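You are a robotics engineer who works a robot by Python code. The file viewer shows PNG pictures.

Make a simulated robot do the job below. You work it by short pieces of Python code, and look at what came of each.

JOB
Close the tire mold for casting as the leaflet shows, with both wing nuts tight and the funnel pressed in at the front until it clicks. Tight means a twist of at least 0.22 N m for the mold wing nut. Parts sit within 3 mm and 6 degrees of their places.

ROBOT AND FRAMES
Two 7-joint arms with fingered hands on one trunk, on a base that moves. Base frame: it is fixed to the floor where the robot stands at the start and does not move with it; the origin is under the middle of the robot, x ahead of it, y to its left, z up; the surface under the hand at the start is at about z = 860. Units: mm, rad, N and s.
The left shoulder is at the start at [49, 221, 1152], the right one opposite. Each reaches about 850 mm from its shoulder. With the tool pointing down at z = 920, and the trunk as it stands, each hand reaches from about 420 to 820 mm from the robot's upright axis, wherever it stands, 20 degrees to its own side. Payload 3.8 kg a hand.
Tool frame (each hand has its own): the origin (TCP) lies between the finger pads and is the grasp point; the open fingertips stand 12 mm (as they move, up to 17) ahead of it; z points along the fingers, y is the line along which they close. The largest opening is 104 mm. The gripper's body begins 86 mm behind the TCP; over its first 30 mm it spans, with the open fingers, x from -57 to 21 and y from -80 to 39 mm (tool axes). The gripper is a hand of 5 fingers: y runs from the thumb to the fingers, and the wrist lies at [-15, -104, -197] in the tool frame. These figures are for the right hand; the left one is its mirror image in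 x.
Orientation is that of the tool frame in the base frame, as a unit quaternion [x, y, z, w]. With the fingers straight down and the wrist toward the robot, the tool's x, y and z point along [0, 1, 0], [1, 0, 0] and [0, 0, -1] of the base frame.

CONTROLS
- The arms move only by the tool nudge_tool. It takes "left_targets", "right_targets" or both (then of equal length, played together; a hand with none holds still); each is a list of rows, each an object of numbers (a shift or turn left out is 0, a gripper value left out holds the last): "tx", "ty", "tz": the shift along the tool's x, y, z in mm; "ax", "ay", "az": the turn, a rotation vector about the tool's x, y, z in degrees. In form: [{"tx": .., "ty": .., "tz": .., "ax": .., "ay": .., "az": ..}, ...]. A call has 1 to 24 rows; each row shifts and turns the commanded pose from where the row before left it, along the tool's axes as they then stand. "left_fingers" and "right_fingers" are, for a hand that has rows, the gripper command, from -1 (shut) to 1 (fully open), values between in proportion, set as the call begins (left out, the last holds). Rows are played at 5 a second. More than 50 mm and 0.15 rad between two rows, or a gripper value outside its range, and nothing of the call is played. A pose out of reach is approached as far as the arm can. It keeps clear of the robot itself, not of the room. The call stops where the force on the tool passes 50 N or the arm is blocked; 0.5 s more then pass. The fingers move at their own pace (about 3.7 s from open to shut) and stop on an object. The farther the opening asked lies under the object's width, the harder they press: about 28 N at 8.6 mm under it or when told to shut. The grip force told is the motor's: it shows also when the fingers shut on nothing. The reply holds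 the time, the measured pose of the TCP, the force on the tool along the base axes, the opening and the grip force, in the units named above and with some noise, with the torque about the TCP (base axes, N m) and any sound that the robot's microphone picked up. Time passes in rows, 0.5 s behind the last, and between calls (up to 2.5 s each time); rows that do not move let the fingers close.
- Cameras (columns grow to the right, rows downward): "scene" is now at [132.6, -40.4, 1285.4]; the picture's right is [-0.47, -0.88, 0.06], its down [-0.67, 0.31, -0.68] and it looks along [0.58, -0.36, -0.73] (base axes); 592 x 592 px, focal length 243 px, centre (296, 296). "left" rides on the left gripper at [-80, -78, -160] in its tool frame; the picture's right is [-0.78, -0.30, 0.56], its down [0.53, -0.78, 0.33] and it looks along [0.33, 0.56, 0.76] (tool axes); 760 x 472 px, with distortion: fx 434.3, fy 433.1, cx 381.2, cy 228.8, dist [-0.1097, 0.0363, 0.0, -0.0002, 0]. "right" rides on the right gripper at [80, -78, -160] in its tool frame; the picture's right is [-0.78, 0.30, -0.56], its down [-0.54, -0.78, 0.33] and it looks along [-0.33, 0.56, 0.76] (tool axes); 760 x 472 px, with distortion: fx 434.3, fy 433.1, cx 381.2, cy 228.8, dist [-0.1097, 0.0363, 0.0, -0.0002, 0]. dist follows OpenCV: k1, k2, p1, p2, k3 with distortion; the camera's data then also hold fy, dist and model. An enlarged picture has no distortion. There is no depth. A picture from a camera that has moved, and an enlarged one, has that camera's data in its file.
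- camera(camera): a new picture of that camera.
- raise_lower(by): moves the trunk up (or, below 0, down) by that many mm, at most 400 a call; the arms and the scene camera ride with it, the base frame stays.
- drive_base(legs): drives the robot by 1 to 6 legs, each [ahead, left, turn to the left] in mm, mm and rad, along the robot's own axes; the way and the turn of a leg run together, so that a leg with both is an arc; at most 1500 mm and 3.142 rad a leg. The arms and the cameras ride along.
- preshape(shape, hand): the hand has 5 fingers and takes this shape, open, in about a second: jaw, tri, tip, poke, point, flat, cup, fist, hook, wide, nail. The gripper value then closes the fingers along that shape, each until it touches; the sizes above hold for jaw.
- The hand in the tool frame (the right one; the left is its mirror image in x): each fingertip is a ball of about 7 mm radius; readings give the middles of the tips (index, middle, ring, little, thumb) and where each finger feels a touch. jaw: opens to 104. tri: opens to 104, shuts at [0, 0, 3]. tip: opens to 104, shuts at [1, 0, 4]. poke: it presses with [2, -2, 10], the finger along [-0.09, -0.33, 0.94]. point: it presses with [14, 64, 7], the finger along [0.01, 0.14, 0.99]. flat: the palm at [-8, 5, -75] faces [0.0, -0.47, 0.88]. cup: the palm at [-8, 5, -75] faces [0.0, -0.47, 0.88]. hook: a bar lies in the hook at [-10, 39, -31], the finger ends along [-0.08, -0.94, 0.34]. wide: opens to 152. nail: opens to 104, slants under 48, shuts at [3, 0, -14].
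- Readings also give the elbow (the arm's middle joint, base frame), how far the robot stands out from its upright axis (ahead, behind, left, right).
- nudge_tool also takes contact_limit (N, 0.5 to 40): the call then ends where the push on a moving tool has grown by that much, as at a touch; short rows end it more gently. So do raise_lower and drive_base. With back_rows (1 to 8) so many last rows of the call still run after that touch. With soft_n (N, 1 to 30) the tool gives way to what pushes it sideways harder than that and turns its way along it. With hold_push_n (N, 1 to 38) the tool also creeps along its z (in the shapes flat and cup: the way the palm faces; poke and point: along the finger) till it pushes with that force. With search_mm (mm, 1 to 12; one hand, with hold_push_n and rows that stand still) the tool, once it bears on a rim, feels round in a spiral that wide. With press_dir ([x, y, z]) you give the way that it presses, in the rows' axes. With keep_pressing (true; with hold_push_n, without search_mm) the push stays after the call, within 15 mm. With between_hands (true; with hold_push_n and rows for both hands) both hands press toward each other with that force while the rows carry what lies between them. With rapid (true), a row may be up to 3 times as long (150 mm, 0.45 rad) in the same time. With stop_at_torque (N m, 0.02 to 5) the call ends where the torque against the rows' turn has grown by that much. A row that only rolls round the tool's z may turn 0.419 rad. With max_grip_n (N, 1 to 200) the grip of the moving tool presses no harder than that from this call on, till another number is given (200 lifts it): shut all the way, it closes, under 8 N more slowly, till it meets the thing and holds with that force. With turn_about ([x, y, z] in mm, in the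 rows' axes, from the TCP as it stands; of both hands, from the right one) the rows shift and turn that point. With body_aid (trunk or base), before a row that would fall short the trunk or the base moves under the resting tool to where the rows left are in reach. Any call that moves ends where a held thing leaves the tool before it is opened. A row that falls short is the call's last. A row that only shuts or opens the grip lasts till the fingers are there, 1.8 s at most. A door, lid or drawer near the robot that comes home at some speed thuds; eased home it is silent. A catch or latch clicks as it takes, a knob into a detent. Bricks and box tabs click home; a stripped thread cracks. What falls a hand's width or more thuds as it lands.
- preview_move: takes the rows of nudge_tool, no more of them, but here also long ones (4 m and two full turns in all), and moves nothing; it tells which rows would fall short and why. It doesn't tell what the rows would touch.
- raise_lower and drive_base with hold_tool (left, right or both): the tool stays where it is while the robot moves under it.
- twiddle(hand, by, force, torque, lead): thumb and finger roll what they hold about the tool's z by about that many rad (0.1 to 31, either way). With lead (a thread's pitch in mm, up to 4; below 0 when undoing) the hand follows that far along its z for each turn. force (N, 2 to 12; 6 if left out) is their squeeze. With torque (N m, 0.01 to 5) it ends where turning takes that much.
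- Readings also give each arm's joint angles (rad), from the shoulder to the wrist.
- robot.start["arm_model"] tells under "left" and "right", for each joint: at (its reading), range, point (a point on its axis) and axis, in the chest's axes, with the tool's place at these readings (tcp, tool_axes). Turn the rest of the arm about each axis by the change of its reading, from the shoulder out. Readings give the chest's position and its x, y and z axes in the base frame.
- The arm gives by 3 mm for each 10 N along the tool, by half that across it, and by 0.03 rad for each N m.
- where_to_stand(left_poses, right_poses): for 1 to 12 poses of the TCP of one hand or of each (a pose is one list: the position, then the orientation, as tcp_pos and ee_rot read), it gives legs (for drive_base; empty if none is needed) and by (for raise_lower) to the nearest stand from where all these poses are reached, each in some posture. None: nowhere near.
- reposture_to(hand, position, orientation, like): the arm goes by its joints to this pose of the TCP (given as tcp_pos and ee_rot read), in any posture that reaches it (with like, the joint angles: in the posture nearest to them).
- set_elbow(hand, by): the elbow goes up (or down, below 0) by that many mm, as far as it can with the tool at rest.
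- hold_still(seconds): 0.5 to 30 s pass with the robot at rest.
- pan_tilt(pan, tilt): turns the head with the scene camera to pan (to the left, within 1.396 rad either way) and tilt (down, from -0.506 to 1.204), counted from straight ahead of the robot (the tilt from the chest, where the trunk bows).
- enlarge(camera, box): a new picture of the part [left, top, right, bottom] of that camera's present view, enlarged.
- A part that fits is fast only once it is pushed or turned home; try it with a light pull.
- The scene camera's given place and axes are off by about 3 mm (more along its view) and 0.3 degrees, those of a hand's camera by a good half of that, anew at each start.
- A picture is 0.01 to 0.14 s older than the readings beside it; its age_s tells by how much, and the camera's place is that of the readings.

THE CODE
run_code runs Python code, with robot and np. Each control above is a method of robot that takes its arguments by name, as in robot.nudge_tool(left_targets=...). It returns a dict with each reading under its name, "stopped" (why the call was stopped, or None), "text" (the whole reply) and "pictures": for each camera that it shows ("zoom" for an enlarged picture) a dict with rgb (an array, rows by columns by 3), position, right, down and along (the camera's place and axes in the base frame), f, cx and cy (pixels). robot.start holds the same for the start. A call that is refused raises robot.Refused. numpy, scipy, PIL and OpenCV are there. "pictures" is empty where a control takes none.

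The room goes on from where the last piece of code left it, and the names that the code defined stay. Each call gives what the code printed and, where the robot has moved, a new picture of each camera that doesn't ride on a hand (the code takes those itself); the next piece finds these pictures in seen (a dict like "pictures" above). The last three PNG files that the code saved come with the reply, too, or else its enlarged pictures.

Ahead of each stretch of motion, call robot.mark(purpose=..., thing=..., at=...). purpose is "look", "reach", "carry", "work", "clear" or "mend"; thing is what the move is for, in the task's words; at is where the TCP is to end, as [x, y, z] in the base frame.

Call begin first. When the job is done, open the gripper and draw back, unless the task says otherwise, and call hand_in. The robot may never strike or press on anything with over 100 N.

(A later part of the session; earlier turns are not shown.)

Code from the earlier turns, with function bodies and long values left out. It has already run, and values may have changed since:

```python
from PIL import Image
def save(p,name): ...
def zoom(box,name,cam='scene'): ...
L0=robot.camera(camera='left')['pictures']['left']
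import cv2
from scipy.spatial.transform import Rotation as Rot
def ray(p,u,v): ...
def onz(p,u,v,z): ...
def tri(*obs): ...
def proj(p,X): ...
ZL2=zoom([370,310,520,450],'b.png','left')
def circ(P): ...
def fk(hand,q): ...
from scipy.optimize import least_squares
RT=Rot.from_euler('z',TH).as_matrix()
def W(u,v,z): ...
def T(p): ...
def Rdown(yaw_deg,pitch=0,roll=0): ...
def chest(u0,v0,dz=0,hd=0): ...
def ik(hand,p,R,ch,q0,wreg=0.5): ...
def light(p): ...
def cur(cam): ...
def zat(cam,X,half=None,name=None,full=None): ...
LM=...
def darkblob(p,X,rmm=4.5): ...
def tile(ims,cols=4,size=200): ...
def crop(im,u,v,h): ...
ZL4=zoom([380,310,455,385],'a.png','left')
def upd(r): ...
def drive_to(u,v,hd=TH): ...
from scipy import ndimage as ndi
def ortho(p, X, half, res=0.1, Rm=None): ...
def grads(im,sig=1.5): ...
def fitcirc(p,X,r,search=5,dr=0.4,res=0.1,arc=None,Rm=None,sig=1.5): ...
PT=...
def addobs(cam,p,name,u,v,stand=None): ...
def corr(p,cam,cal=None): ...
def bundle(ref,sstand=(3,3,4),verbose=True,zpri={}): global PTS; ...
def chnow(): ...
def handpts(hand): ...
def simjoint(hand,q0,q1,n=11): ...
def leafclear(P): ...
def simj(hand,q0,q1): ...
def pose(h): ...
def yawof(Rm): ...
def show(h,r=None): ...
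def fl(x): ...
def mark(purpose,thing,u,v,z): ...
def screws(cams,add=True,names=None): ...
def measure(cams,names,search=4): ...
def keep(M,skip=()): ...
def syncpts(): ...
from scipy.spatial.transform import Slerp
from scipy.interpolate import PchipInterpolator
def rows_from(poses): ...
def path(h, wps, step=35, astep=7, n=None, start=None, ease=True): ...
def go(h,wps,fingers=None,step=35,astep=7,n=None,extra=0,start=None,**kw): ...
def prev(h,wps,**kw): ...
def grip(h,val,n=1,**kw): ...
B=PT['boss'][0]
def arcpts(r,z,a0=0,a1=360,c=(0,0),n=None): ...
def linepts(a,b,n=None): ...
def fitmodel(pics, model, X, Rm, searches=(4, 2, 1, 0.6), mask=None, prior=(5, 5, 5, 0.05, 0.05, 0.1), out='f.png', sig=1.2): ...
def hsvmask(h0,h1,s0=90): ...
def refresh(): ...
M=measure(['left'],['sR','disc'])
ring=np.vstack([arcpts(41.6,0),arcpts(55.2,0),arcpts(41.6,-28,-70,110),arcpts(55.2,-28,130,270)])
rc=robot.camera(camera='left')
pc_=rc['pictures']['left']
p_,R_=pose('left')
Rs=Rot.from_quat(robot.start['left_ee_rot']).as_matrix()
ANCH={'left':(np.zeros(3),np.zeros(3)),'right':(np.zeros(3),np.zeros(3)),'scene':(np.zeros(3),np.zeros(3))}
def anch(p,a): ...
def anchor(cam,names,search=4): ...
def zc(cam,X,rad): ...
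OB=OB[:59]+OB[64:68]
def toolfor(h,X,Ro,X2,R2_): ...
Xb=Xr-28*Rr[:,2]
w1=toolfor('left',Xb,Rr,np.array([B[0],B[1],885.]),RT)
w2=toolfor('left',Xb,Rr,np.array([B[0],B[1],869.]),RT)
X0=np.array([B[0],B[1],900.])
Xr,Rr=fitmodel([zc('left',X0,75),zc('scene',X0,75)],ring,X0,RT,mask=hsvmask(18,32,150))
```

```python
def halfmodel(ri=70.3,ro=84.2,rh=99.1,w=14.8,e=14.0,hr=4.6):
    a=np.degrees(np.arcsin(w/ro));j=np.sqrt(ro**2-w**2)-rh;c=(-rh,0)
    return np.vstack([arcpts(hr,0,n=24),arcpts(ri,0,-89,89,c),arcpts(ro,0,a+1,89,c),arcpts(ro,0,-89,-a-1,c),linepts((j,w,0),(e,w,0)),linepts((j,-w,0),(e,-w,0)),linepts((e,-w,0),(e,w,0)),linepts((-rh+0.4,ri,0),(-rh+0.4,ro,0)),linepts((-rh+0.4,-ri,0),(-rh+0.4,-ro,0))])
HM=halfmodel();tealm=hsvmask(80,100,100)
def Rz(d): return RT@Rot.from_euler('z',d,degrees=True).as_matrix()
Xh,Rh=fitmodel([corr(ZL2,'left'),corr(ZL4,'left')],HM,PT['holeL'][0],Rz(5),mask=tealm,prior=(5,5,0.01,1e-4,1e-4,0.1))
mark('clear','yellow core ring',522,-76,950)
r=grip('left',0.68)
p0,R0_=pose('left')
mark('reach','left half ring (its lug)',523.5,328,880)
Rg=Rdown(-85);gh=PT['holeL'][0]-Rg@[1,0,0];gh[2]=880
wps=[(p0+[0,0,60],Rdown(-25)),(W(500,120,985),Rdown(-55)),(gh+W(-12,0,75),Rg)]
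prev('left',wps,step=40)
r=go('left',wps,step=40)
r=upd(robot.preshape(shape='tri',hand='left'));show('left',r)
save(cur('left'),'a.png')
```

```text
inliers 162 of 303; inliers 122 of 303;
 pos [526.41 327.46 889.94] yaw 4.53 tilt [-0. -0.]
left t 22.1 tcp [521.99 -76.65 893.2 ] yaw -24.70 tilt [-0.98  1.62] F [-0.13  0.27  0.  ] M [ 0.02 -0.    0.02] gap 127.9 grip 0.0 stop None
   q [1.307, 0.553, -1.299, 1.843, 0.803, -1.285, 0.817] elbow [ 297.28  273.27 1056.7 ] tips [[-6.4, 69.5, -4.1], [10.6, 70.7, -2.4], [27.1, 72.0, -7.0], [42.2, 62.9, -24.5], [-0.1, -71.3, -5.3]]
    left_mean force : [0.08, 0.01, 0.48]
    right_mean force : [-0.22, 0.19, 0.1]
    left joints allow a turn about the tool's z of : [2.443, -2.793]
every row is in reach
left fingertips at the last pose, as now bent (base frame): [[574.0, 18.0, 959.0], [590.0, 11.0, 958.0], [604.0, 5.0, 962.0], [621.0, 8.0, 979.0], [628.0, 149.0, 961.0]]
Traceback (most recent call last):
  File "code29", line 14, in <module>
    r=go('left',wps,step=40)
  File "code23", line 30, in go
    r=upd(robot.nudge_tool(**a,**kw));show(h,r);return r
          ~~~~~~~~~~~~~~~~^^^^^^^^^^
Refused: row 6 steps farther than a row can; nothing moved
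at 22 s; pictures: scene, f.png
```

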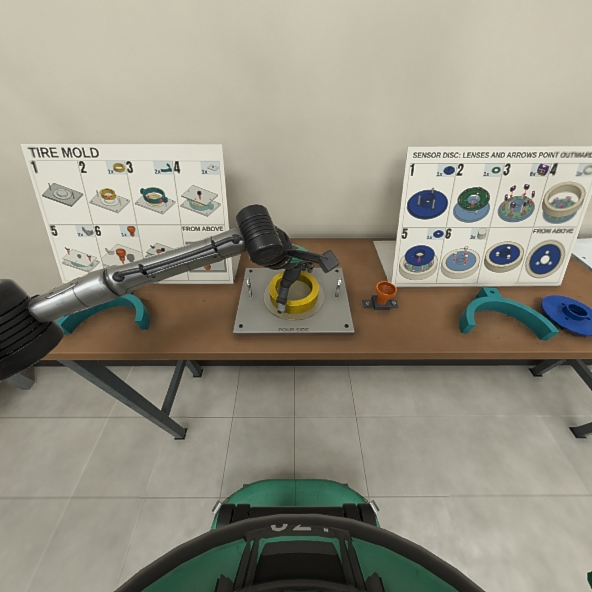

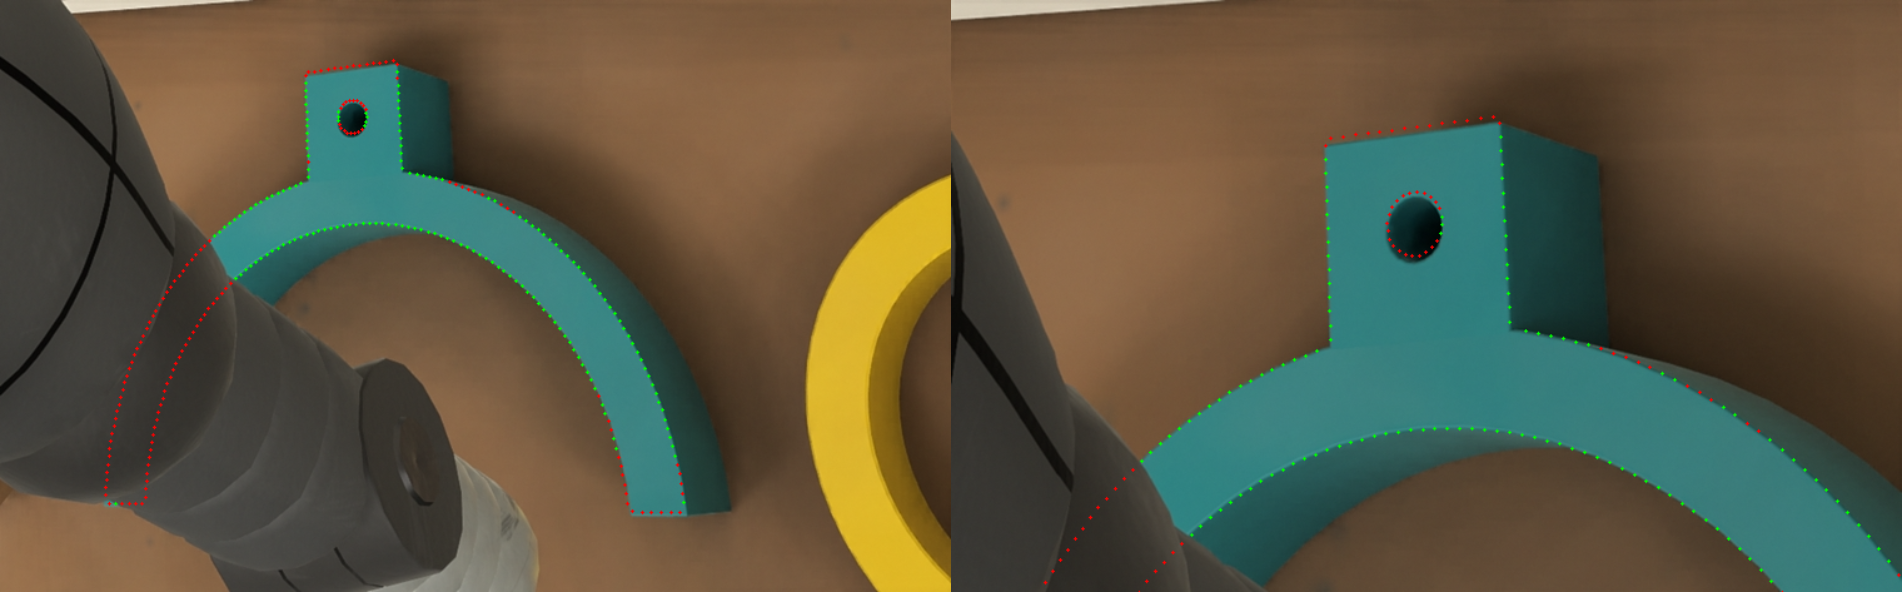

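```python
def path(h,wps,step=35,astep=7,n=None,start=None,ease=True):
    P=[start or pose(h)]+list(wps)
    def dist(a,b): return max(np.linalg.norm(b[0]-a[0])/step,np.degrees(Rot.from_matrix(a[1].T@b[1]).magnitude())/astep,1e-6)
    s=np.r_[0,np.cumsum([dist(a,b) for a,b in zip(P[:-1],P[1:])])]
    f=PchipInterpolator(s,np.array([T(p[0]) for p in P]));sl=Slerp(s,Rot.from_matrix([p[1] for p in P]))
    ev=lambda x:(RT@f(x),sl(min(max(x,0),s[-1])).as_matrix())
    xs=np.linspace(0,s[-1],200);Q=[ev(x) for x in xs];L=np.r_[0,np.cumsum([dist(a,b) for a,b in zip(Q[:-1],Q[1:])])]
    if n is None: n=int(np.ceil(L[-1]))+(1 if ease and L[-1]>1 else 0)
    w=np.ones(n)
    if ease and n>=3: w[0]=w[-1]=0.5
    t=np.interp(np.r_[0,np.cumsum(w)]/w.sum()*L[-1],L,xs)
    return rows_from([ev(x) for x in t])
r=go('left',wps,step=42)
r=upd(robot.preshape(shape='tri',hand='left'));show('left',r)
save(cur('left'),'a.png')
HM=halfmodel(ri=71.2,ro=85.2,w=15)
anchor('left',['BL','FL','sL','BR','FR','sR'])
Xh,Rh=fitmodel([zc('left',W(490,325,890),100)],HM,PT['holeL'][0],Rz(5),mask=tealm,prior=(5,5,0.01,1e-4,1e-4,0.1))
```

```text
left t 25.2 tcp [514.  330.1 956. ] yaw -85.49 tilt [ 0.06 -0.22] F [-0.06 -0.58  0.  ] M [0.03 0.01 0.02] gap 127.9 grip 0.1 stop None
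   q [1.271, 1.105, -0.892, 1.154, 1.932, -1.689, -1.435] elbow [ 197.26  393.98 1103.7 ] tips [[-6.4, 69.5, -4.1], [10.6, 70.7, -2.4], [27.1, 72.0, -7.0], [42.8, 68.2, -26.6], [-0.1, -71.3, -5.3]]
    left joints allow a turn about the tool's z of : [1.396, -4.363]
left t 26.1 tcp [513.38 328.82 956.  ] yaw -85.49 tilt [-0.11 -0.03] F [-0.55  1.18  0.4 ] M [ 0.   -0.03 -0.01] gap 98.1 grip 0.0 stop None
   q [1.269, 1.107, -0.892, 1.161, 1.929, -1.686, -1.431] elbow [ 197.26  393.98 1103.7 ] tips [[-8.0, 59.5, 3.2], [8.2, 58.7, 4.5], [25.3, -6.2, -49.4], [37.1, -9.8, -57.0], [-1.1, -59.9, 1.0]]
anchor left ['BL', 'sL'] [-5.33 12.75  7.55] [-0.8   8.83  6.79] res [ 0.18  0.41 -0.19 -0.36]
 inliers 59 of 305;
 pos [522.22 327.01 889.94] yaw -1.47 tilt [0. 0.]
at 26 s; pictures: scene, a.png, s_left.png, f.png
```

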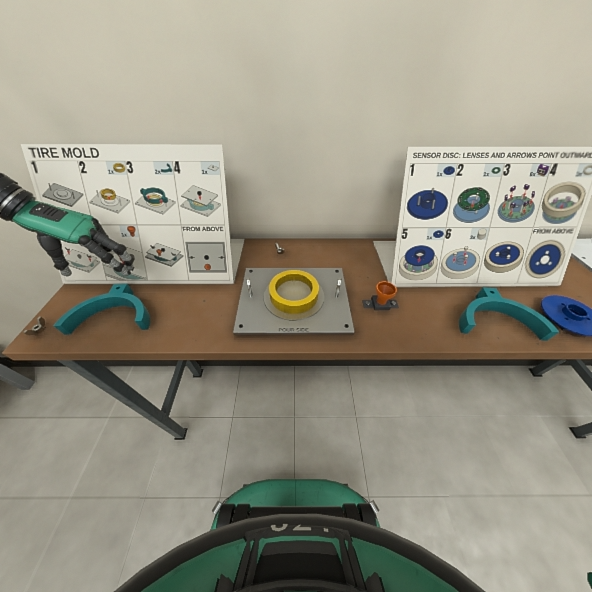

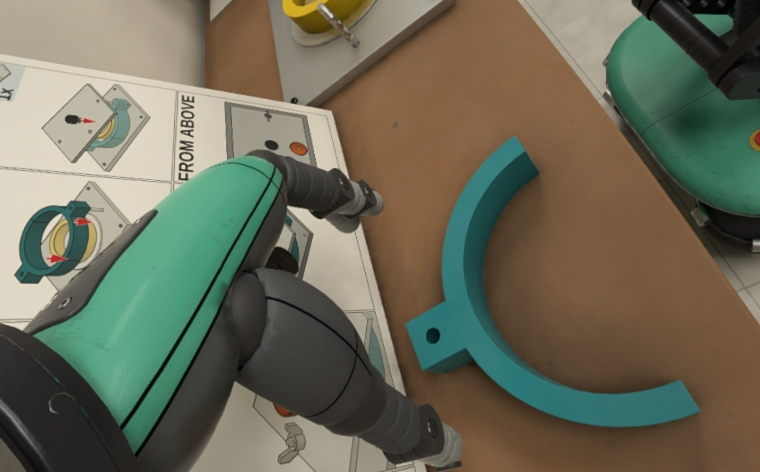

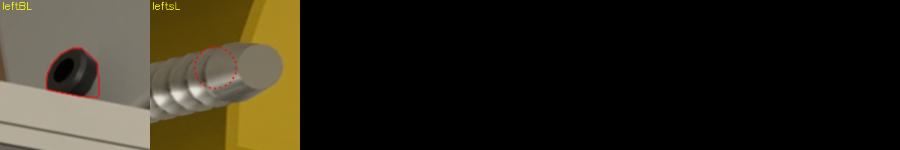

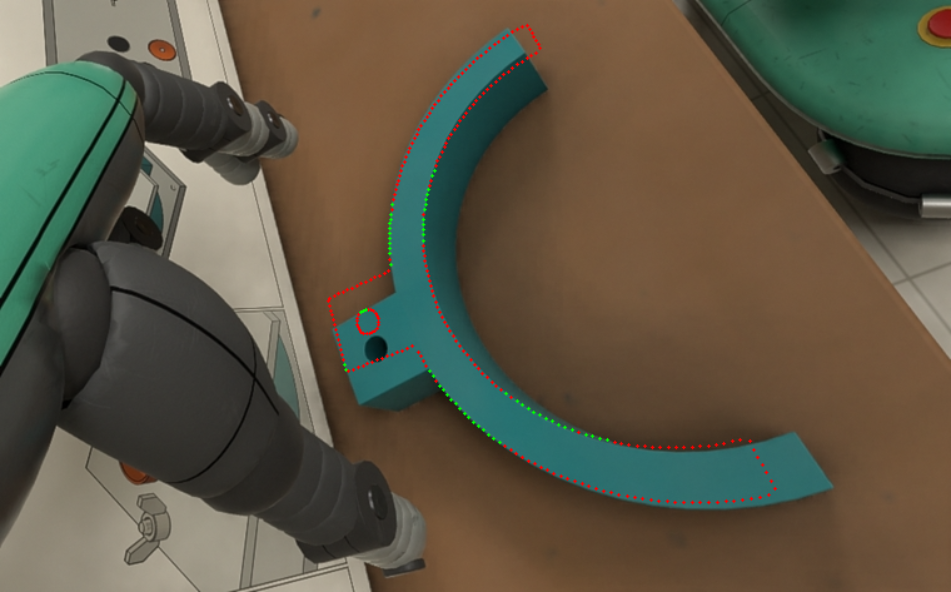

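```python
def noanchor(cam): ANCH[cam]=(np.zeros(3),np.zeros(3))
noanchor('left')
Xh,Rh=fitmodel([zc('left',W(490,325,890),100)],HM,PT['holeL'][0],Rz(5),mask=tealm,prior=(5,5,0.01,1e-4,1e-4,0.1))
Xh2,Rh2=fitmodel([zc('left',W(490,325,890),100)],HM,PT['holeL'][0],Rz(5),mask=tealm,prior=(5,5,5,0.02,0.02,0.1),out='g.png')
Xh3,Rh3=fitmodel([zc('scene',W(490,325,890),120)],HM,PT['holeL'][0],Rz(5),mask=tealm,prior=(5,5,0.01,1e-4,1e-4,0.1),out='h.png')
```

```text
inliers 282 of 305;
 pos [525.99 326.83 889.94] yaw 4.42 tilt [-0. -0.]
 inliers 288 of 305;
 pos [526.04 326.81 889.94] yaw 4.47 tilt [ 0.03 -0.23]
 inliers 280 of 305;
 pos [525.09 328.28 889.94] yaw 4.29 tilt [-0.07  0.15]
at 26 s; pictures: f.png, g.png, h.png
```

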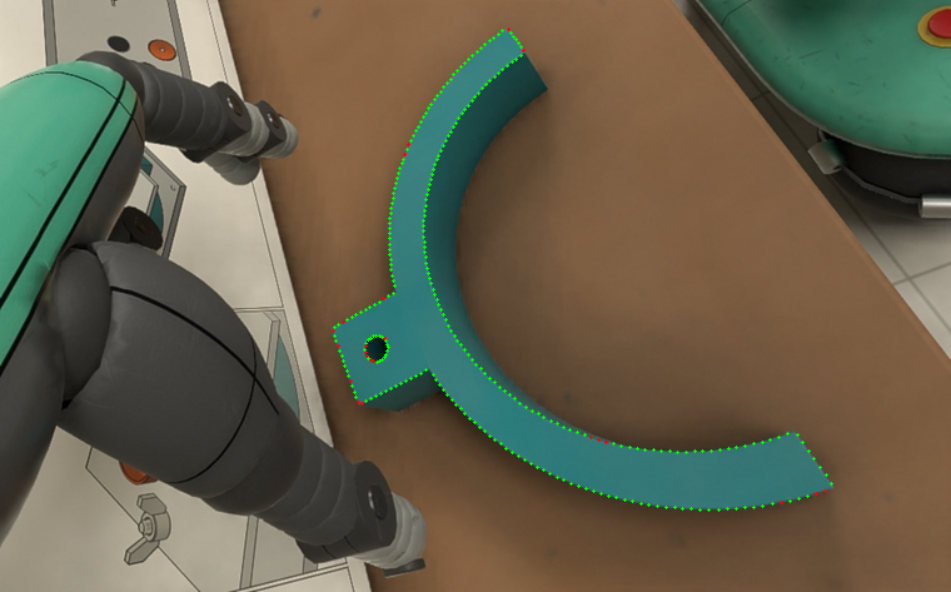

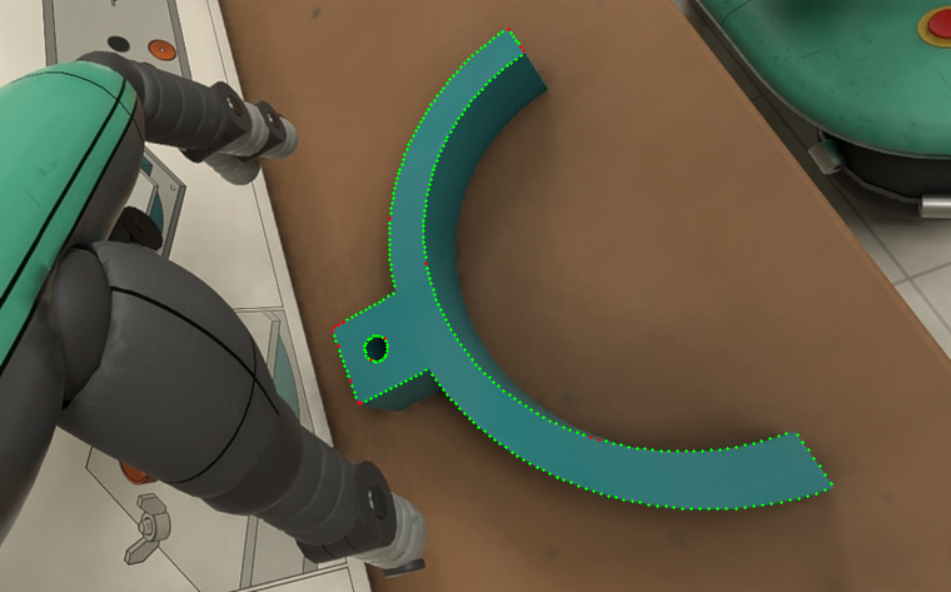

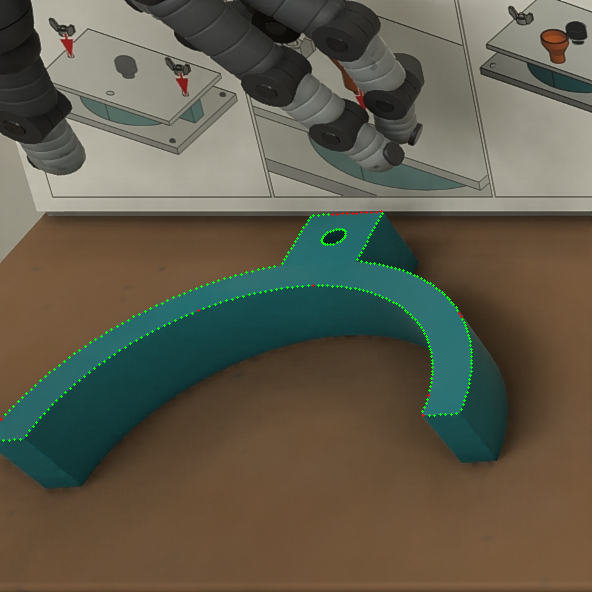

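```python
Rg=Rdown(4.4-90);gh=Xh+Rg@[0.7,0,0];gh[2]=881
mark('reach','left half ring (its lug)',*T(gh))
r=go('left',[(gh+[0,0,30],Rg),(gh,Rg)],fingers=0.0,step=16)
save(cur('left'),'a.png')
r=grip('left',-1,max_grip_n=28)
save(cur('left'),'b.png')
```

```text
left t 27.7 tcp [525.53 328.28 880.4 ] yaw -85.49 tilt [-0.11 -0.03] F [-0.73 -0.56 -0.6 ] M [-0.01  0.03  0.01] gap 51.8 grip 0.0 stop None
   q [1.19, 1.033, -0.949, 1.045, 1.913, -1.578, -1.555] elbow [ 207.58  381.24 1085.2 ] tips [[-8.9, 32.7, 4.3], [9.5, 32.8, 4.7], [25.1, -7.3, -55.4], [36.1, -7.9, -62.2], [0.5, -33.6, 3.1]]
    left joints allow a turn about the tool's z of : [1.396, -4.363]
left t 29.6 tcp [525.62 328.33 880.6 ] yaw -85.49 tilt [-0.11 -0.03] F [ 0.19  0.31 -0.7 ] M [0.01 0.05 0.01] gap 21.5 grip 28.3 stop None
   q [1.19, 1.033, -0.949, 1.047, 1.913, -1.576, -1.555] elbow [ 207.58  381.24 1085.2 ] tips [[-7.5, 18.6, 3.4], [9.1, 17.2, 3.7], [24.9, -7.4, -60.6], [35.2, -5.9, -66.1], [0.8, -21.1, 3.2]]
    left_mean force : [-0.08, -0.28, -0.01]
    left_touch : [[-7.8, 13.9, 4.3], [9.0, 14.1, 4.0], None, None, [0.4, -15.9, 2.7]]
    right_mean force : [0.0, 0.08, -0.1]
    left joints allow a turn about the tool's z of : [1.396, -4.363]
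at 30 s; pictures: scene, a.png, b.png
```

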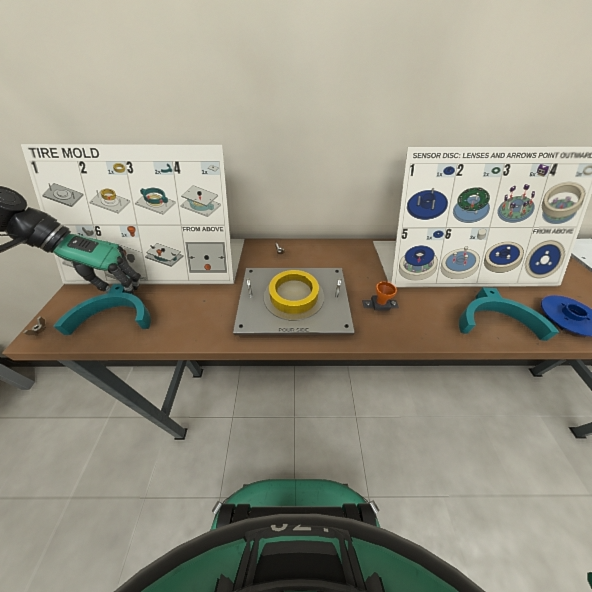

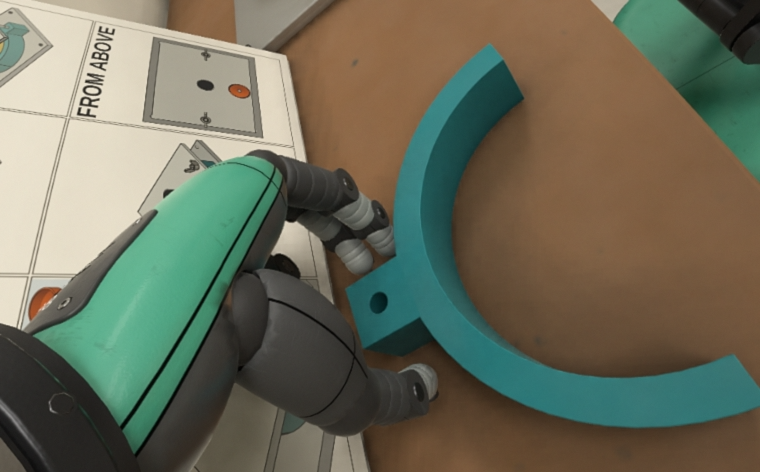

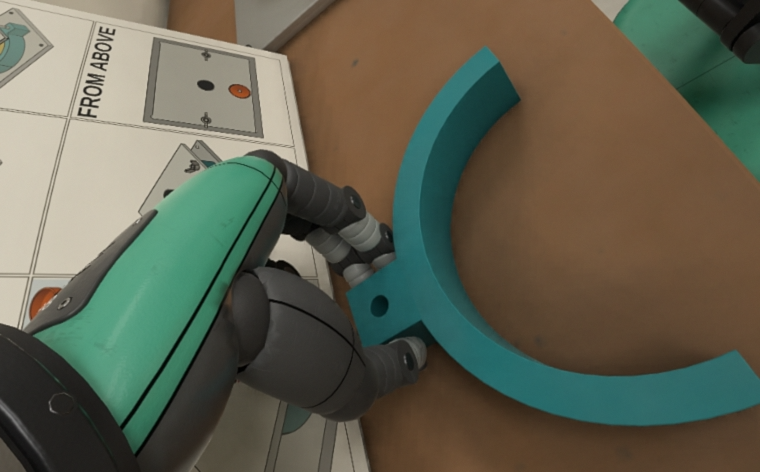

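```python
SL=PT['sL'][0].copy();SR=PT['sR'][0].copy()
YAWM=np.degrees(np.arctan2(*T(SL-SR)[[1,0]]))-90;print(YAWM)
mark('carry','left half ring',T(SL)[0],T(SL)[1],891)
p0,R0_=pose('left')
tg=np.array([SL[0],SL[1],958.])+W(1,0.5,0)
wps=[(p0+W(-5,-3,45),Rdown(-83)),(W(505,180,975),Rdown(-42)),(tg+W(-2,15,14),Rdown(-2)),(tg,Rdown(0.3))]
prev('left',wps,step=30)
r=go('left',wps,step=30,astep=6.5)
save(cur('left'),'a.png')
anchor('left',['BL','FL','BR','FR','sR'])
X0=pose('left')[0]+[0,0,9]
Xh,Rh=fitmodel([zc('left',X0+W(0,-40,0),85),zc('scene',X0+W(0,-40,0),100)],HM,X0,Rz(90.3),mask=tealm,searches=(7,4,2,1,0.6))
```

```text
0.33544945789012104
every row is in reach
left fingertips at the last pose, as now bent (base frame): [[498.0, -210.0, 953.0], [505.0, -195.0, 953.0], [488.0, -170.0, 1017.0], [493.0, -160.0, 1023.0], [465.0, -187.0, 954.0]]
left t 33.3 tcp [521.71  25.86 956.5 ] yaw 0.40 tilt [0.03 0.25] F [ 0.08 -0.4  -1.1 ] M [ 0.03 -0.03  0.  ] gap 21.2 grip 28.2 stop None
   q [1.335, 0.759, -1.159, 2.025, 0.796, -1.555, 1.121] elbow [ 272.33  326.07 1080.8 ] tips [[-7.5, 18.6, 3.4], [9.1, 17.2, 3.7], [25.1, -5.3, -64.7], [37.4, -5.2, -71.5], [0.8, -21.1, 3.2]]
    left_touch : [[-8.0, 14.2, 3.5], [9.0, 13.9, 4.2], None, None, [0.3, -15.9, 2.2]]
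    left joints allow a turn about the tool's z of : [3.665, -2.094]
anchor left ['BR'] [0.54 0.04 0.33] [-0.09 -0.51  0.21] res [-0.   -0.01]
 inliers 228 of 305; inliers 114 of 305;
 pos [521.8   25.67 965.45] yaw 90.92 tilt [ 0.3  -5.01]
at 33 s; pictures: scene, a.png, s_left.png, f.png
```

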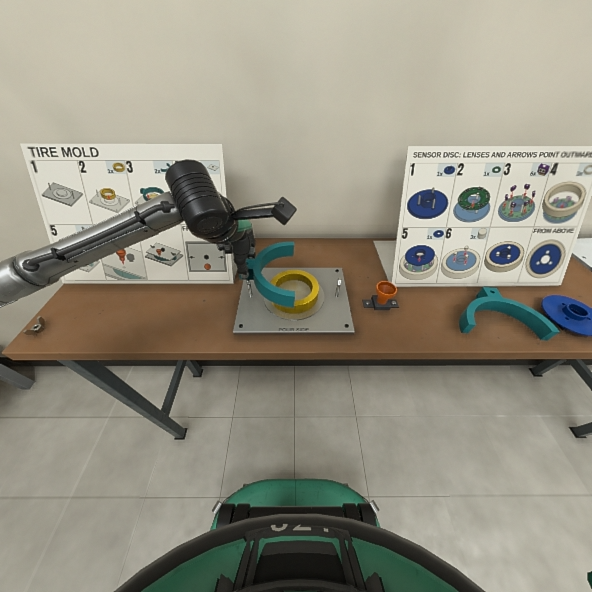

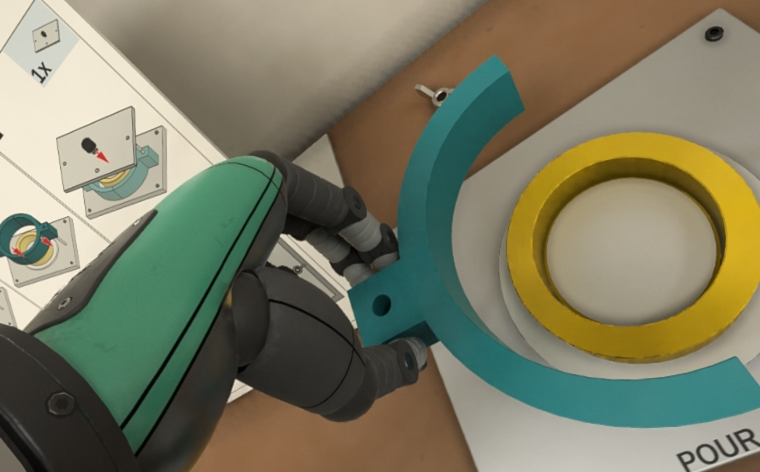

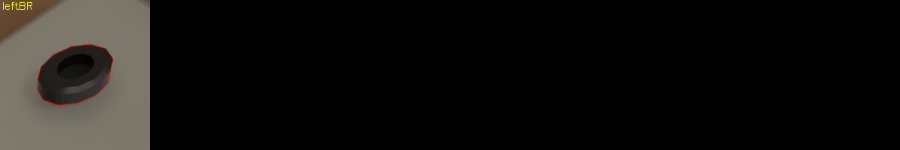

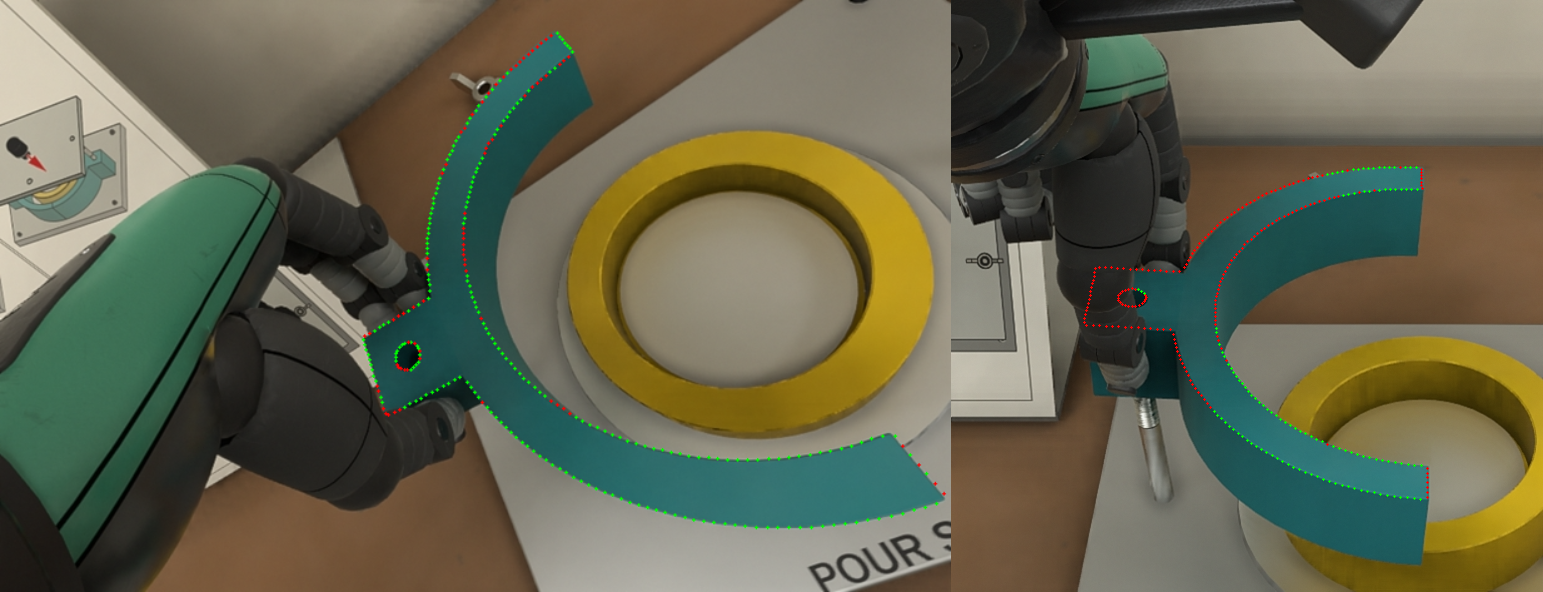

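```python
def anchor(cam,names,search=4,quiet=False):
    full=corr(cur(cam),cam);obs=[];out=[]
    for n in names:
        X=LM[n] if n in LM else PT[n][0]
        d=(X-full['position'])@full['along']
        if d<30: continue
        rr_=4.5 if n in LM else PT[n][1]
        p=zat(cam,X,half=max(24 if cam=='scene' else 38,int((rr_+6)*full['f']/d*1.15)),full=full)
        if p is None: continue
        p=corr(p,cam)
        if n in LM:
            r=darkblob(p,X)
            if r is None: continue
            uv=np.array(r[:2]);im=p['rgb'].copy();cv2.drawContours(im,[r[2]],-1,(255,0,0),1);v=crop(im,r[0],r[1],int(max(70,np.ptp(r[2][:,0,0]))))
        else:
            Xc,rr,sc,v=fitcirc(p,X,rr_,search=search,dr=0.2,res=0.1 if rr_<25 else 0.2)
            if sc<2: continue
            uv=proj(p,Xc)[0]
        v=cv2.resize(v,(200,200));cv2.putText(v,cam+n,(2,12),0,0.45,(255,255,0),1);out.append(v);obs.append((n,p,X,uv))
    def f(x):
        r=[(proj(anch(p,(x[:3],x[3:]*1e-3)),X)[0]-uv)*((X-p['position'])@p['along'])/p['f']/0.15 for n,p,X,uv in obs]
        return np.r_[np.concatenate(r),x[:3]/1.5,x[3:]/2.5]
    if not obs: print('no marks');noanchor(cam);return
    s=least_squares(f,np.zeros(6),loss='soft_l1',f_scale=2);ANCH[cam]=(s.x[:3],s.x[3:]*1e-3)
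    print('anchor',cam,[o[0] for o in obs],T(s.x[:3]),T(s.x[3:]),'res',s.fun[:-6]*0.15)
    if not quiet: Image.fromarray(tile(out,6,150)).save('s_%s.png'%cam)
anchor('scene',['BR','FR','FL','sR'],quiet=True)
Xr,Rr=fitmodel([zc('scene',np.array([B[0],B[1],900.]),70)],ring,np.array([B[0],B[1],900.5]),RT,mask=hsvmask(18,32,150),prior=(5,5,0.001,1e-5,1e-5,0.1),out='g.png')
PT['yel2']=(Xr.copy(),41.6)
anchor('left',['BR','yel2'],quiet=True)
# lower edges too
HML=np.vstack([HM,arcpts(71.2,-30,-89,-10,(-99.1,0)),linepts((-98.7,-71.2,0),(-98.7,-71.2,-30)),linepts((-98.7,85.2,0),(-98.7,85.2,-30)),arcpts(85.2,-30,25,89,(-99.1,0))])
pl,ps=zc('left',X0+W(0,-40,0),85),zc('scene',X0+W(0,-40,0),90)
for pics in ([pl],[ps],[pl,ps]):
    Xh,Rh=fitmodel(pics,HML,Xh,Rh,mask=tealm,searches=(3,2,1,0.6));print('  mouth',T(Xh-30*Rh[:,2]),'stud',T(SL))
```

```text
anchor scene ['BR', 'FR', 'FL', 'sR'] [0.13 0.04 0.19] [ 0.06  0.24 -0.01] res [-0.    0.04 -0.08 -0.01  0.    0.03  0.08 -0.06]
 inliers 199 of 435;
 pos [519.87 -71.88 900.5 ] yaw -0.01 tilt [-0. -0.]
anchor left ['BR', 'yel2'] [ 1.05 -1.02 -0.89] [ 0.11 -0.57  2.33] res [-0.05  0.    0.06 -0.01]
 inliers 314 of 431;
 pos [521.82  24.72 964.62] yaw 91.19 tilt [ 1.09 -4.18]
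  mouth [521.25  26.91 934.71] stud [519.01  27.78 925.54]
 inliers 282 of 431;
 pos [522.32  25.29 964.38] yaw 90.84 tilt [ 0.21 -4.46]
  mouth [522.21  27.63 934.47] stud [519.01  27.78 925.54]
 inliers 279 of 431; inliers 151 of 431;
 pos [522.45  25.15 963.67] yaw 90.92 tilt [ 0.33 -4.31]
  mouth [522.27  27.41 933.76] stud [519.01  27.78 925.54]
at 33 s; pictures: g.png, f.png
```

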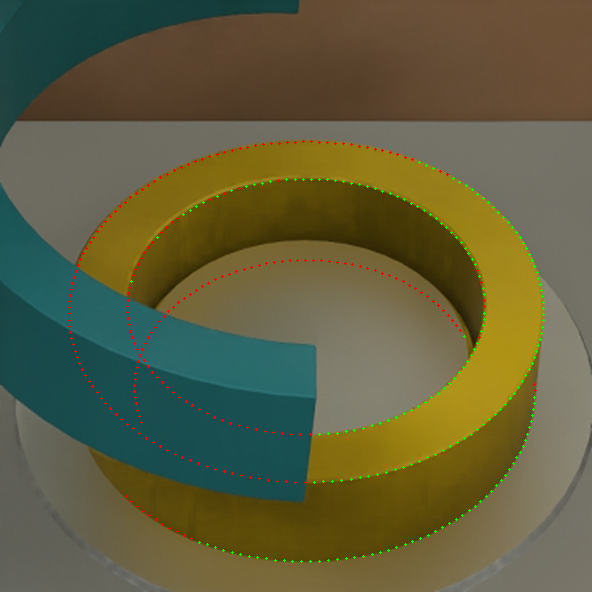

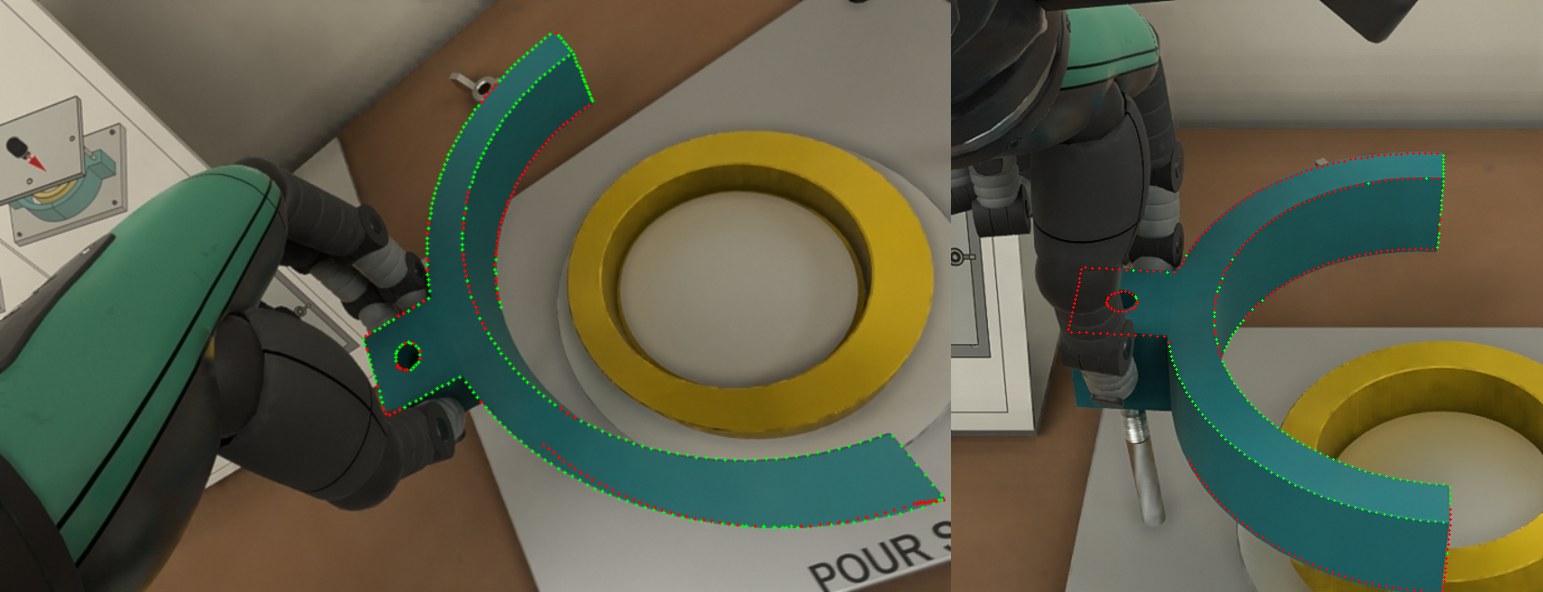

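```python
SL=W(519.3,27.75,925.4);SR=W(520.25,-170.7,925.3);YAWM=0.27
w1=toolfor('left',Xh-30*Rh[:,2],Rh,SL+[0,0,3],Rz(90+YAWM))
r=go('left',[w1],step=4,astep=2)
anchor('scene',['BR','FR','FL','sR'],quiet=True);anchor('left',['BR','yel2'],quiet=True)
X0=SL+[0,0,33]
pl,ps=zc('left',X0+W(0,-40,0),85),zc('scene',X0+W(0,-40,0),90)
for pics in ([pl],[ps],[pl,ps]):
    Xh,Rh=fitmodel(pics,HML,X0,Rz(90.3),mask=tealm,searches=(4,2,1,0.6));print('  mouth',T(Xh-30*Rh[:,2]),'stud',T(SL))
```

```text
left t 34.3 tcp [518.65  28.41 950.7 ] yaw -0.09 tilt [ 0.3 -4. ] F [-0.82 -0.38 -0.5 ] M [ 0.06 -0.02  0.01] gap 21.2 grip 28.4 stop None
   q [1.286, 0.82, -1.127, 2.063, 0.812, -1.47, 1.134] elbow [ 255.24  340.08 1072.8 ] tips [[-7.5, 18.6, 3.4], [9.1, 17.2, 3.7], [25.1, -5.3, -64.7], [37.4, -5.2, -71.5], [0.8, -21.1, 3.2]]
    left_touch : [[-8.3, 13.7, 4.2], [9.3, 13.7, 3.8], None, None, [-0.5, -16.3, 2.4]]
    left joints allow a turn about the tool's z of : [3.665, -2.094]
anchor scene ['BR', 'FR', 'FL', 'sR'] [0.13 0.17 0.25] [-0.02  0.36 -0.1 ] res [ 0.01  0.04 -0.07 -0.01  0.    0.03  0.06 -0.08]
anchor left ['BR', 'yel2'] [-0.64  0.25 -0.76] [0.51 0.71 0.2 ] res [-0.    0.01  0.01  0.  ]
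 inliers 319 of 431;
 pos [518.21  28.36 958.05] yaw 90.59 tilt [0.59 0.21]
  mouth [517.9   28.25 928.05] stud [519.3   27.75 925.4 ]
 inliers 287 of 431;
 pos [517.77  28.71 959.25] yaw 90.32 tilt [-0.14 -0.29]
  mouth [517.84  28.86 929.25] stud [519.3   27.75 925.4 ]
 inliers 278 of 431; inliers 177 of 431;
 pos [518.63  28.65 957.47] yaw 90.41 tilt [ 0.16 -0.07]
  mouth [518.54  28.68 927.47] stud [519.3   27.75 925.4 ]
at 34 s; pictures: scene, f.png
```

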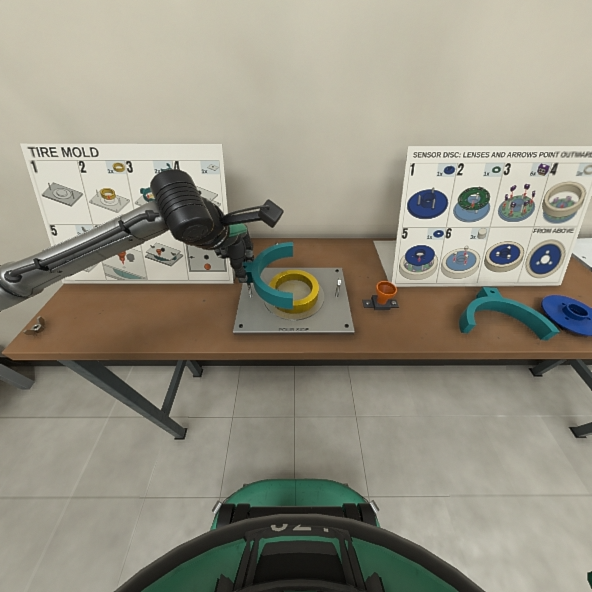

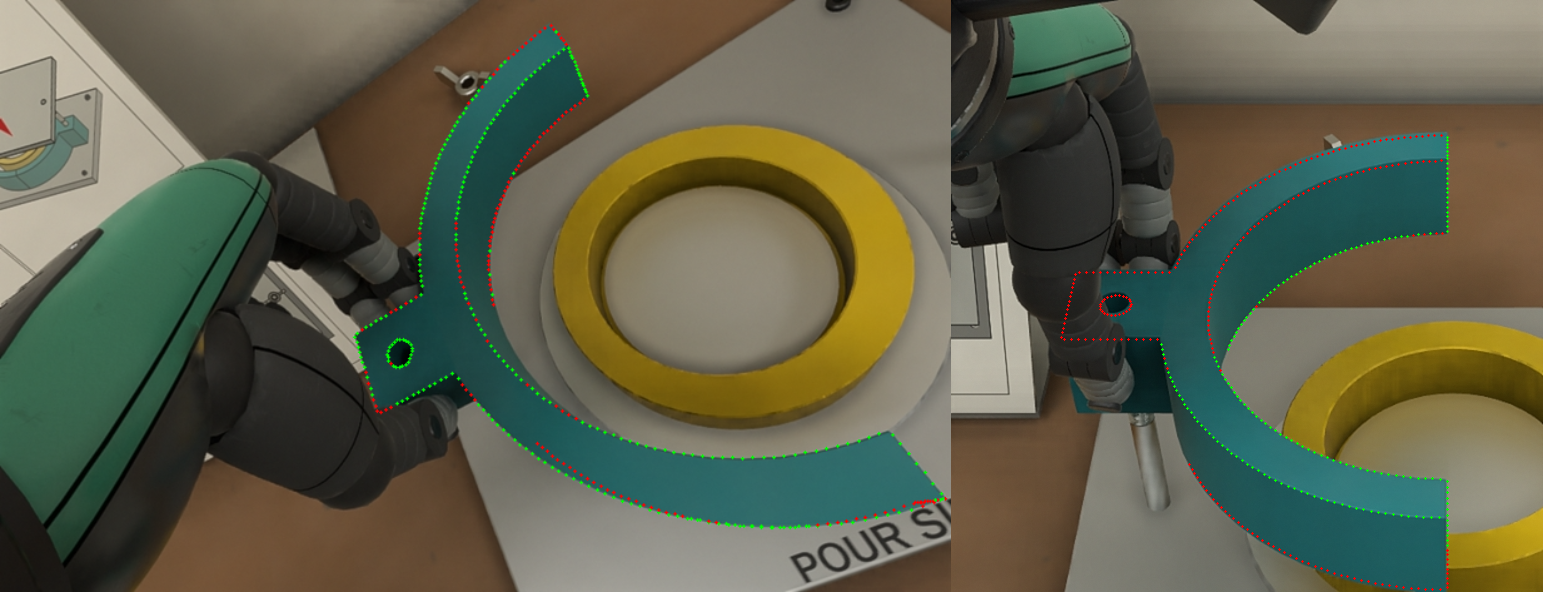

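```python
p0,R0_=pose('left');Rn=Rot.from_euler('z',-0.15,degrees=True).as_matrix()@R0_
d=W(0.9,-0.7,0)
poses=[(p0,R0_),(p0+d+[0,0,-1],Rn)]+[(p0+d+[0,0,-z],Rn) for z in (3,5,8,12,17,22,27,32,37,42,47,51,54,56,58,60,62)]
r=upd(robot.nudge_tool(left_targets=rows_from(poses),contact_limit=6));show('left',r)
anchor('scene',['BR','FR','FL','sR'],quiet=True);anchor('left',['BR','yel2'],quiet=True)
X0=pose('left')[0]+[0,0,7]
pl,ps=zc('left',X0+W(0,-40,0),85),zc('scene',X0+W(0,-40,0),90)
Xh,Rh=fitmodel([pl,ps],HM,X0,Rz(90.3),mask=tealm,searches=(4,2,1,0.6))
```

```text
left t 38.7 tcp [520.59  27.55 892.8 ] yaw 0.07 tilt [ 0.34 -4.16] F [-0.93  0.34  1.7 ] M [-0.04 -0.03 -0.01] gap 19.9 grip 28.1 stop stopped in row 18 (left hand): the force on the tool changed by as much as was asked; the commanded pose now lies on the row's line, as far along as the tool got
   q [1.194, 0.824, -1.201, 2.032, 0.693, -1.358, 1.168] elbow [ 249.98  339.07 1058.7 ] tips [[-8.2, 16.7, 4.1], [9.1, 17.2, 3.7], [25.3, -3.9, -64.8], [37.4, -5.2, -71.5], [0.8, -21.1, 3.2]]
    left_touch : [[-8.2, 12.4, 4.5], [9.3, 13.6, 4.0], None, None, [-0.3, -16.5, 3.0]]
    left joints allow a turn about the tool's z of : [3.665, -2.094]
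    stopped in row 18 (left hand) : the force on the tool changed by as much as was asked; the commanded pose now lies on the row's line, as far along as the tool got
anchor scene ['BR', 'FR', 'FL', 'sR'] [0.05 0.14 0.23] [-0.15  0.22 -0.08] res [ 0.01  0.03 -0.06 -0.    0.    0.03  0.05 -0.07]
anchor left ['yel2'] [-1.51  0.03 -0.73] [ 0.09  0.76 -0.11] res [0.01 0.01]
 inliers 243 of 305; inliers 247 of 305;
 pos [519.68  27.65 901.33] yaw 89.30 tilt [-0.12  1.12]
at 39 s; pictures: scene, f.png
```

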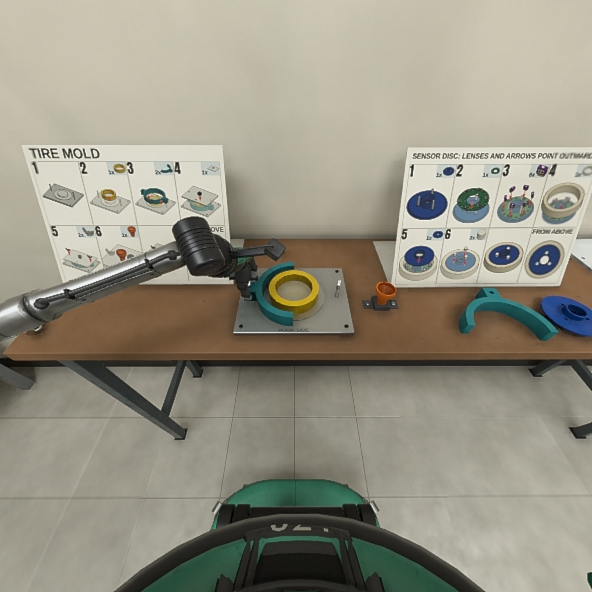

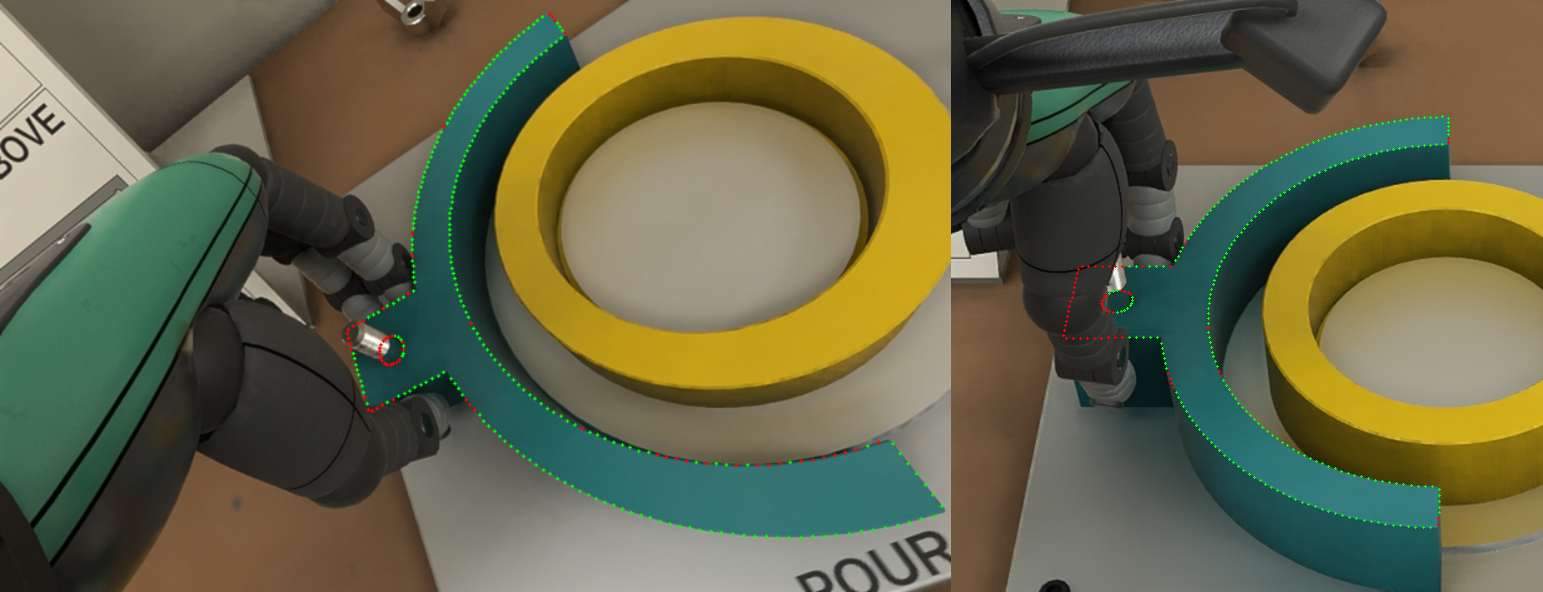

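```python
w1=toolfor('left',Xh,Rh,Xh+[0,0,0.2],Rot.from_euler('z',1.05,degrees=True).as_matrix()@Rh)
w2=toolfor('left',Xh,Rh,Xh+[0,0,-1.2],Rz(90.35))
r=upd(robot.nudge_tool(left_targets=rows_from([pose('left'),w1,w2])));show('left',r)
anchor('scene',['BR','FR','FL','sR'],quiet=True);anchor('left',['BR','yel2'],quiet=True)
pl,ps=zc('left',X0+W(0,-40,0),85),zc('scene',X0+W(0,-40,0),90)
Xh,Rh=fitmodel([pl,ps],HM,X0,Rz(90.3),mask=tealm,searches=(4,2,1,0.6))
```

```text
left t 39.4 tcp [520.59  27.33 892.6 ] yaw 0.83 tilt [ 0.53 -3.04] F [0.6  0.61 3.1 ] M [-0.01 -0.04 -0.02] gap 20.0 grip 28.0 stop None
   q [1.199, 0.81, -1.208, 2.028, 0.677, -1.386, 1.18] elbow [ 252.67  336.35 1052.8 ] tips [[-8.2, 16.7, 4.1], [9.1, 17.2, 3.7], [25.3, -3.9, -64.8], [37.4, -5.2, -71.5], [1.4, -21.0, 2.9]]
    left_touch : [[-9.0, 12.8, 3.6], [9.2, 13.9, 3.8], None, None, [0.8, -16.0, 3.3]]
    left joints allow a turn about the tool's z of : [3.84, -2.094]
anchor scene ['BR', 'FR', 'FL', 'sR'] [0.09 0.07 0.2 ] [-0.11  0.26 -0.04] res [ 0.    0.04 -0.08  0.01  0.01  0.03  0.06 -0.09]
anchor left ['yel2'] [ 0.24  1.45 -0.12] [ 0.59 -0.08  0.31] res [-0.01  0.01]
 inliers 231 of 305; inliers 187 of 305;
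 pos [520.    27.49 900.72] yaw 89.30 tilt [-0.23  1.09]
at 39 s; pictures: scene, f.png
```

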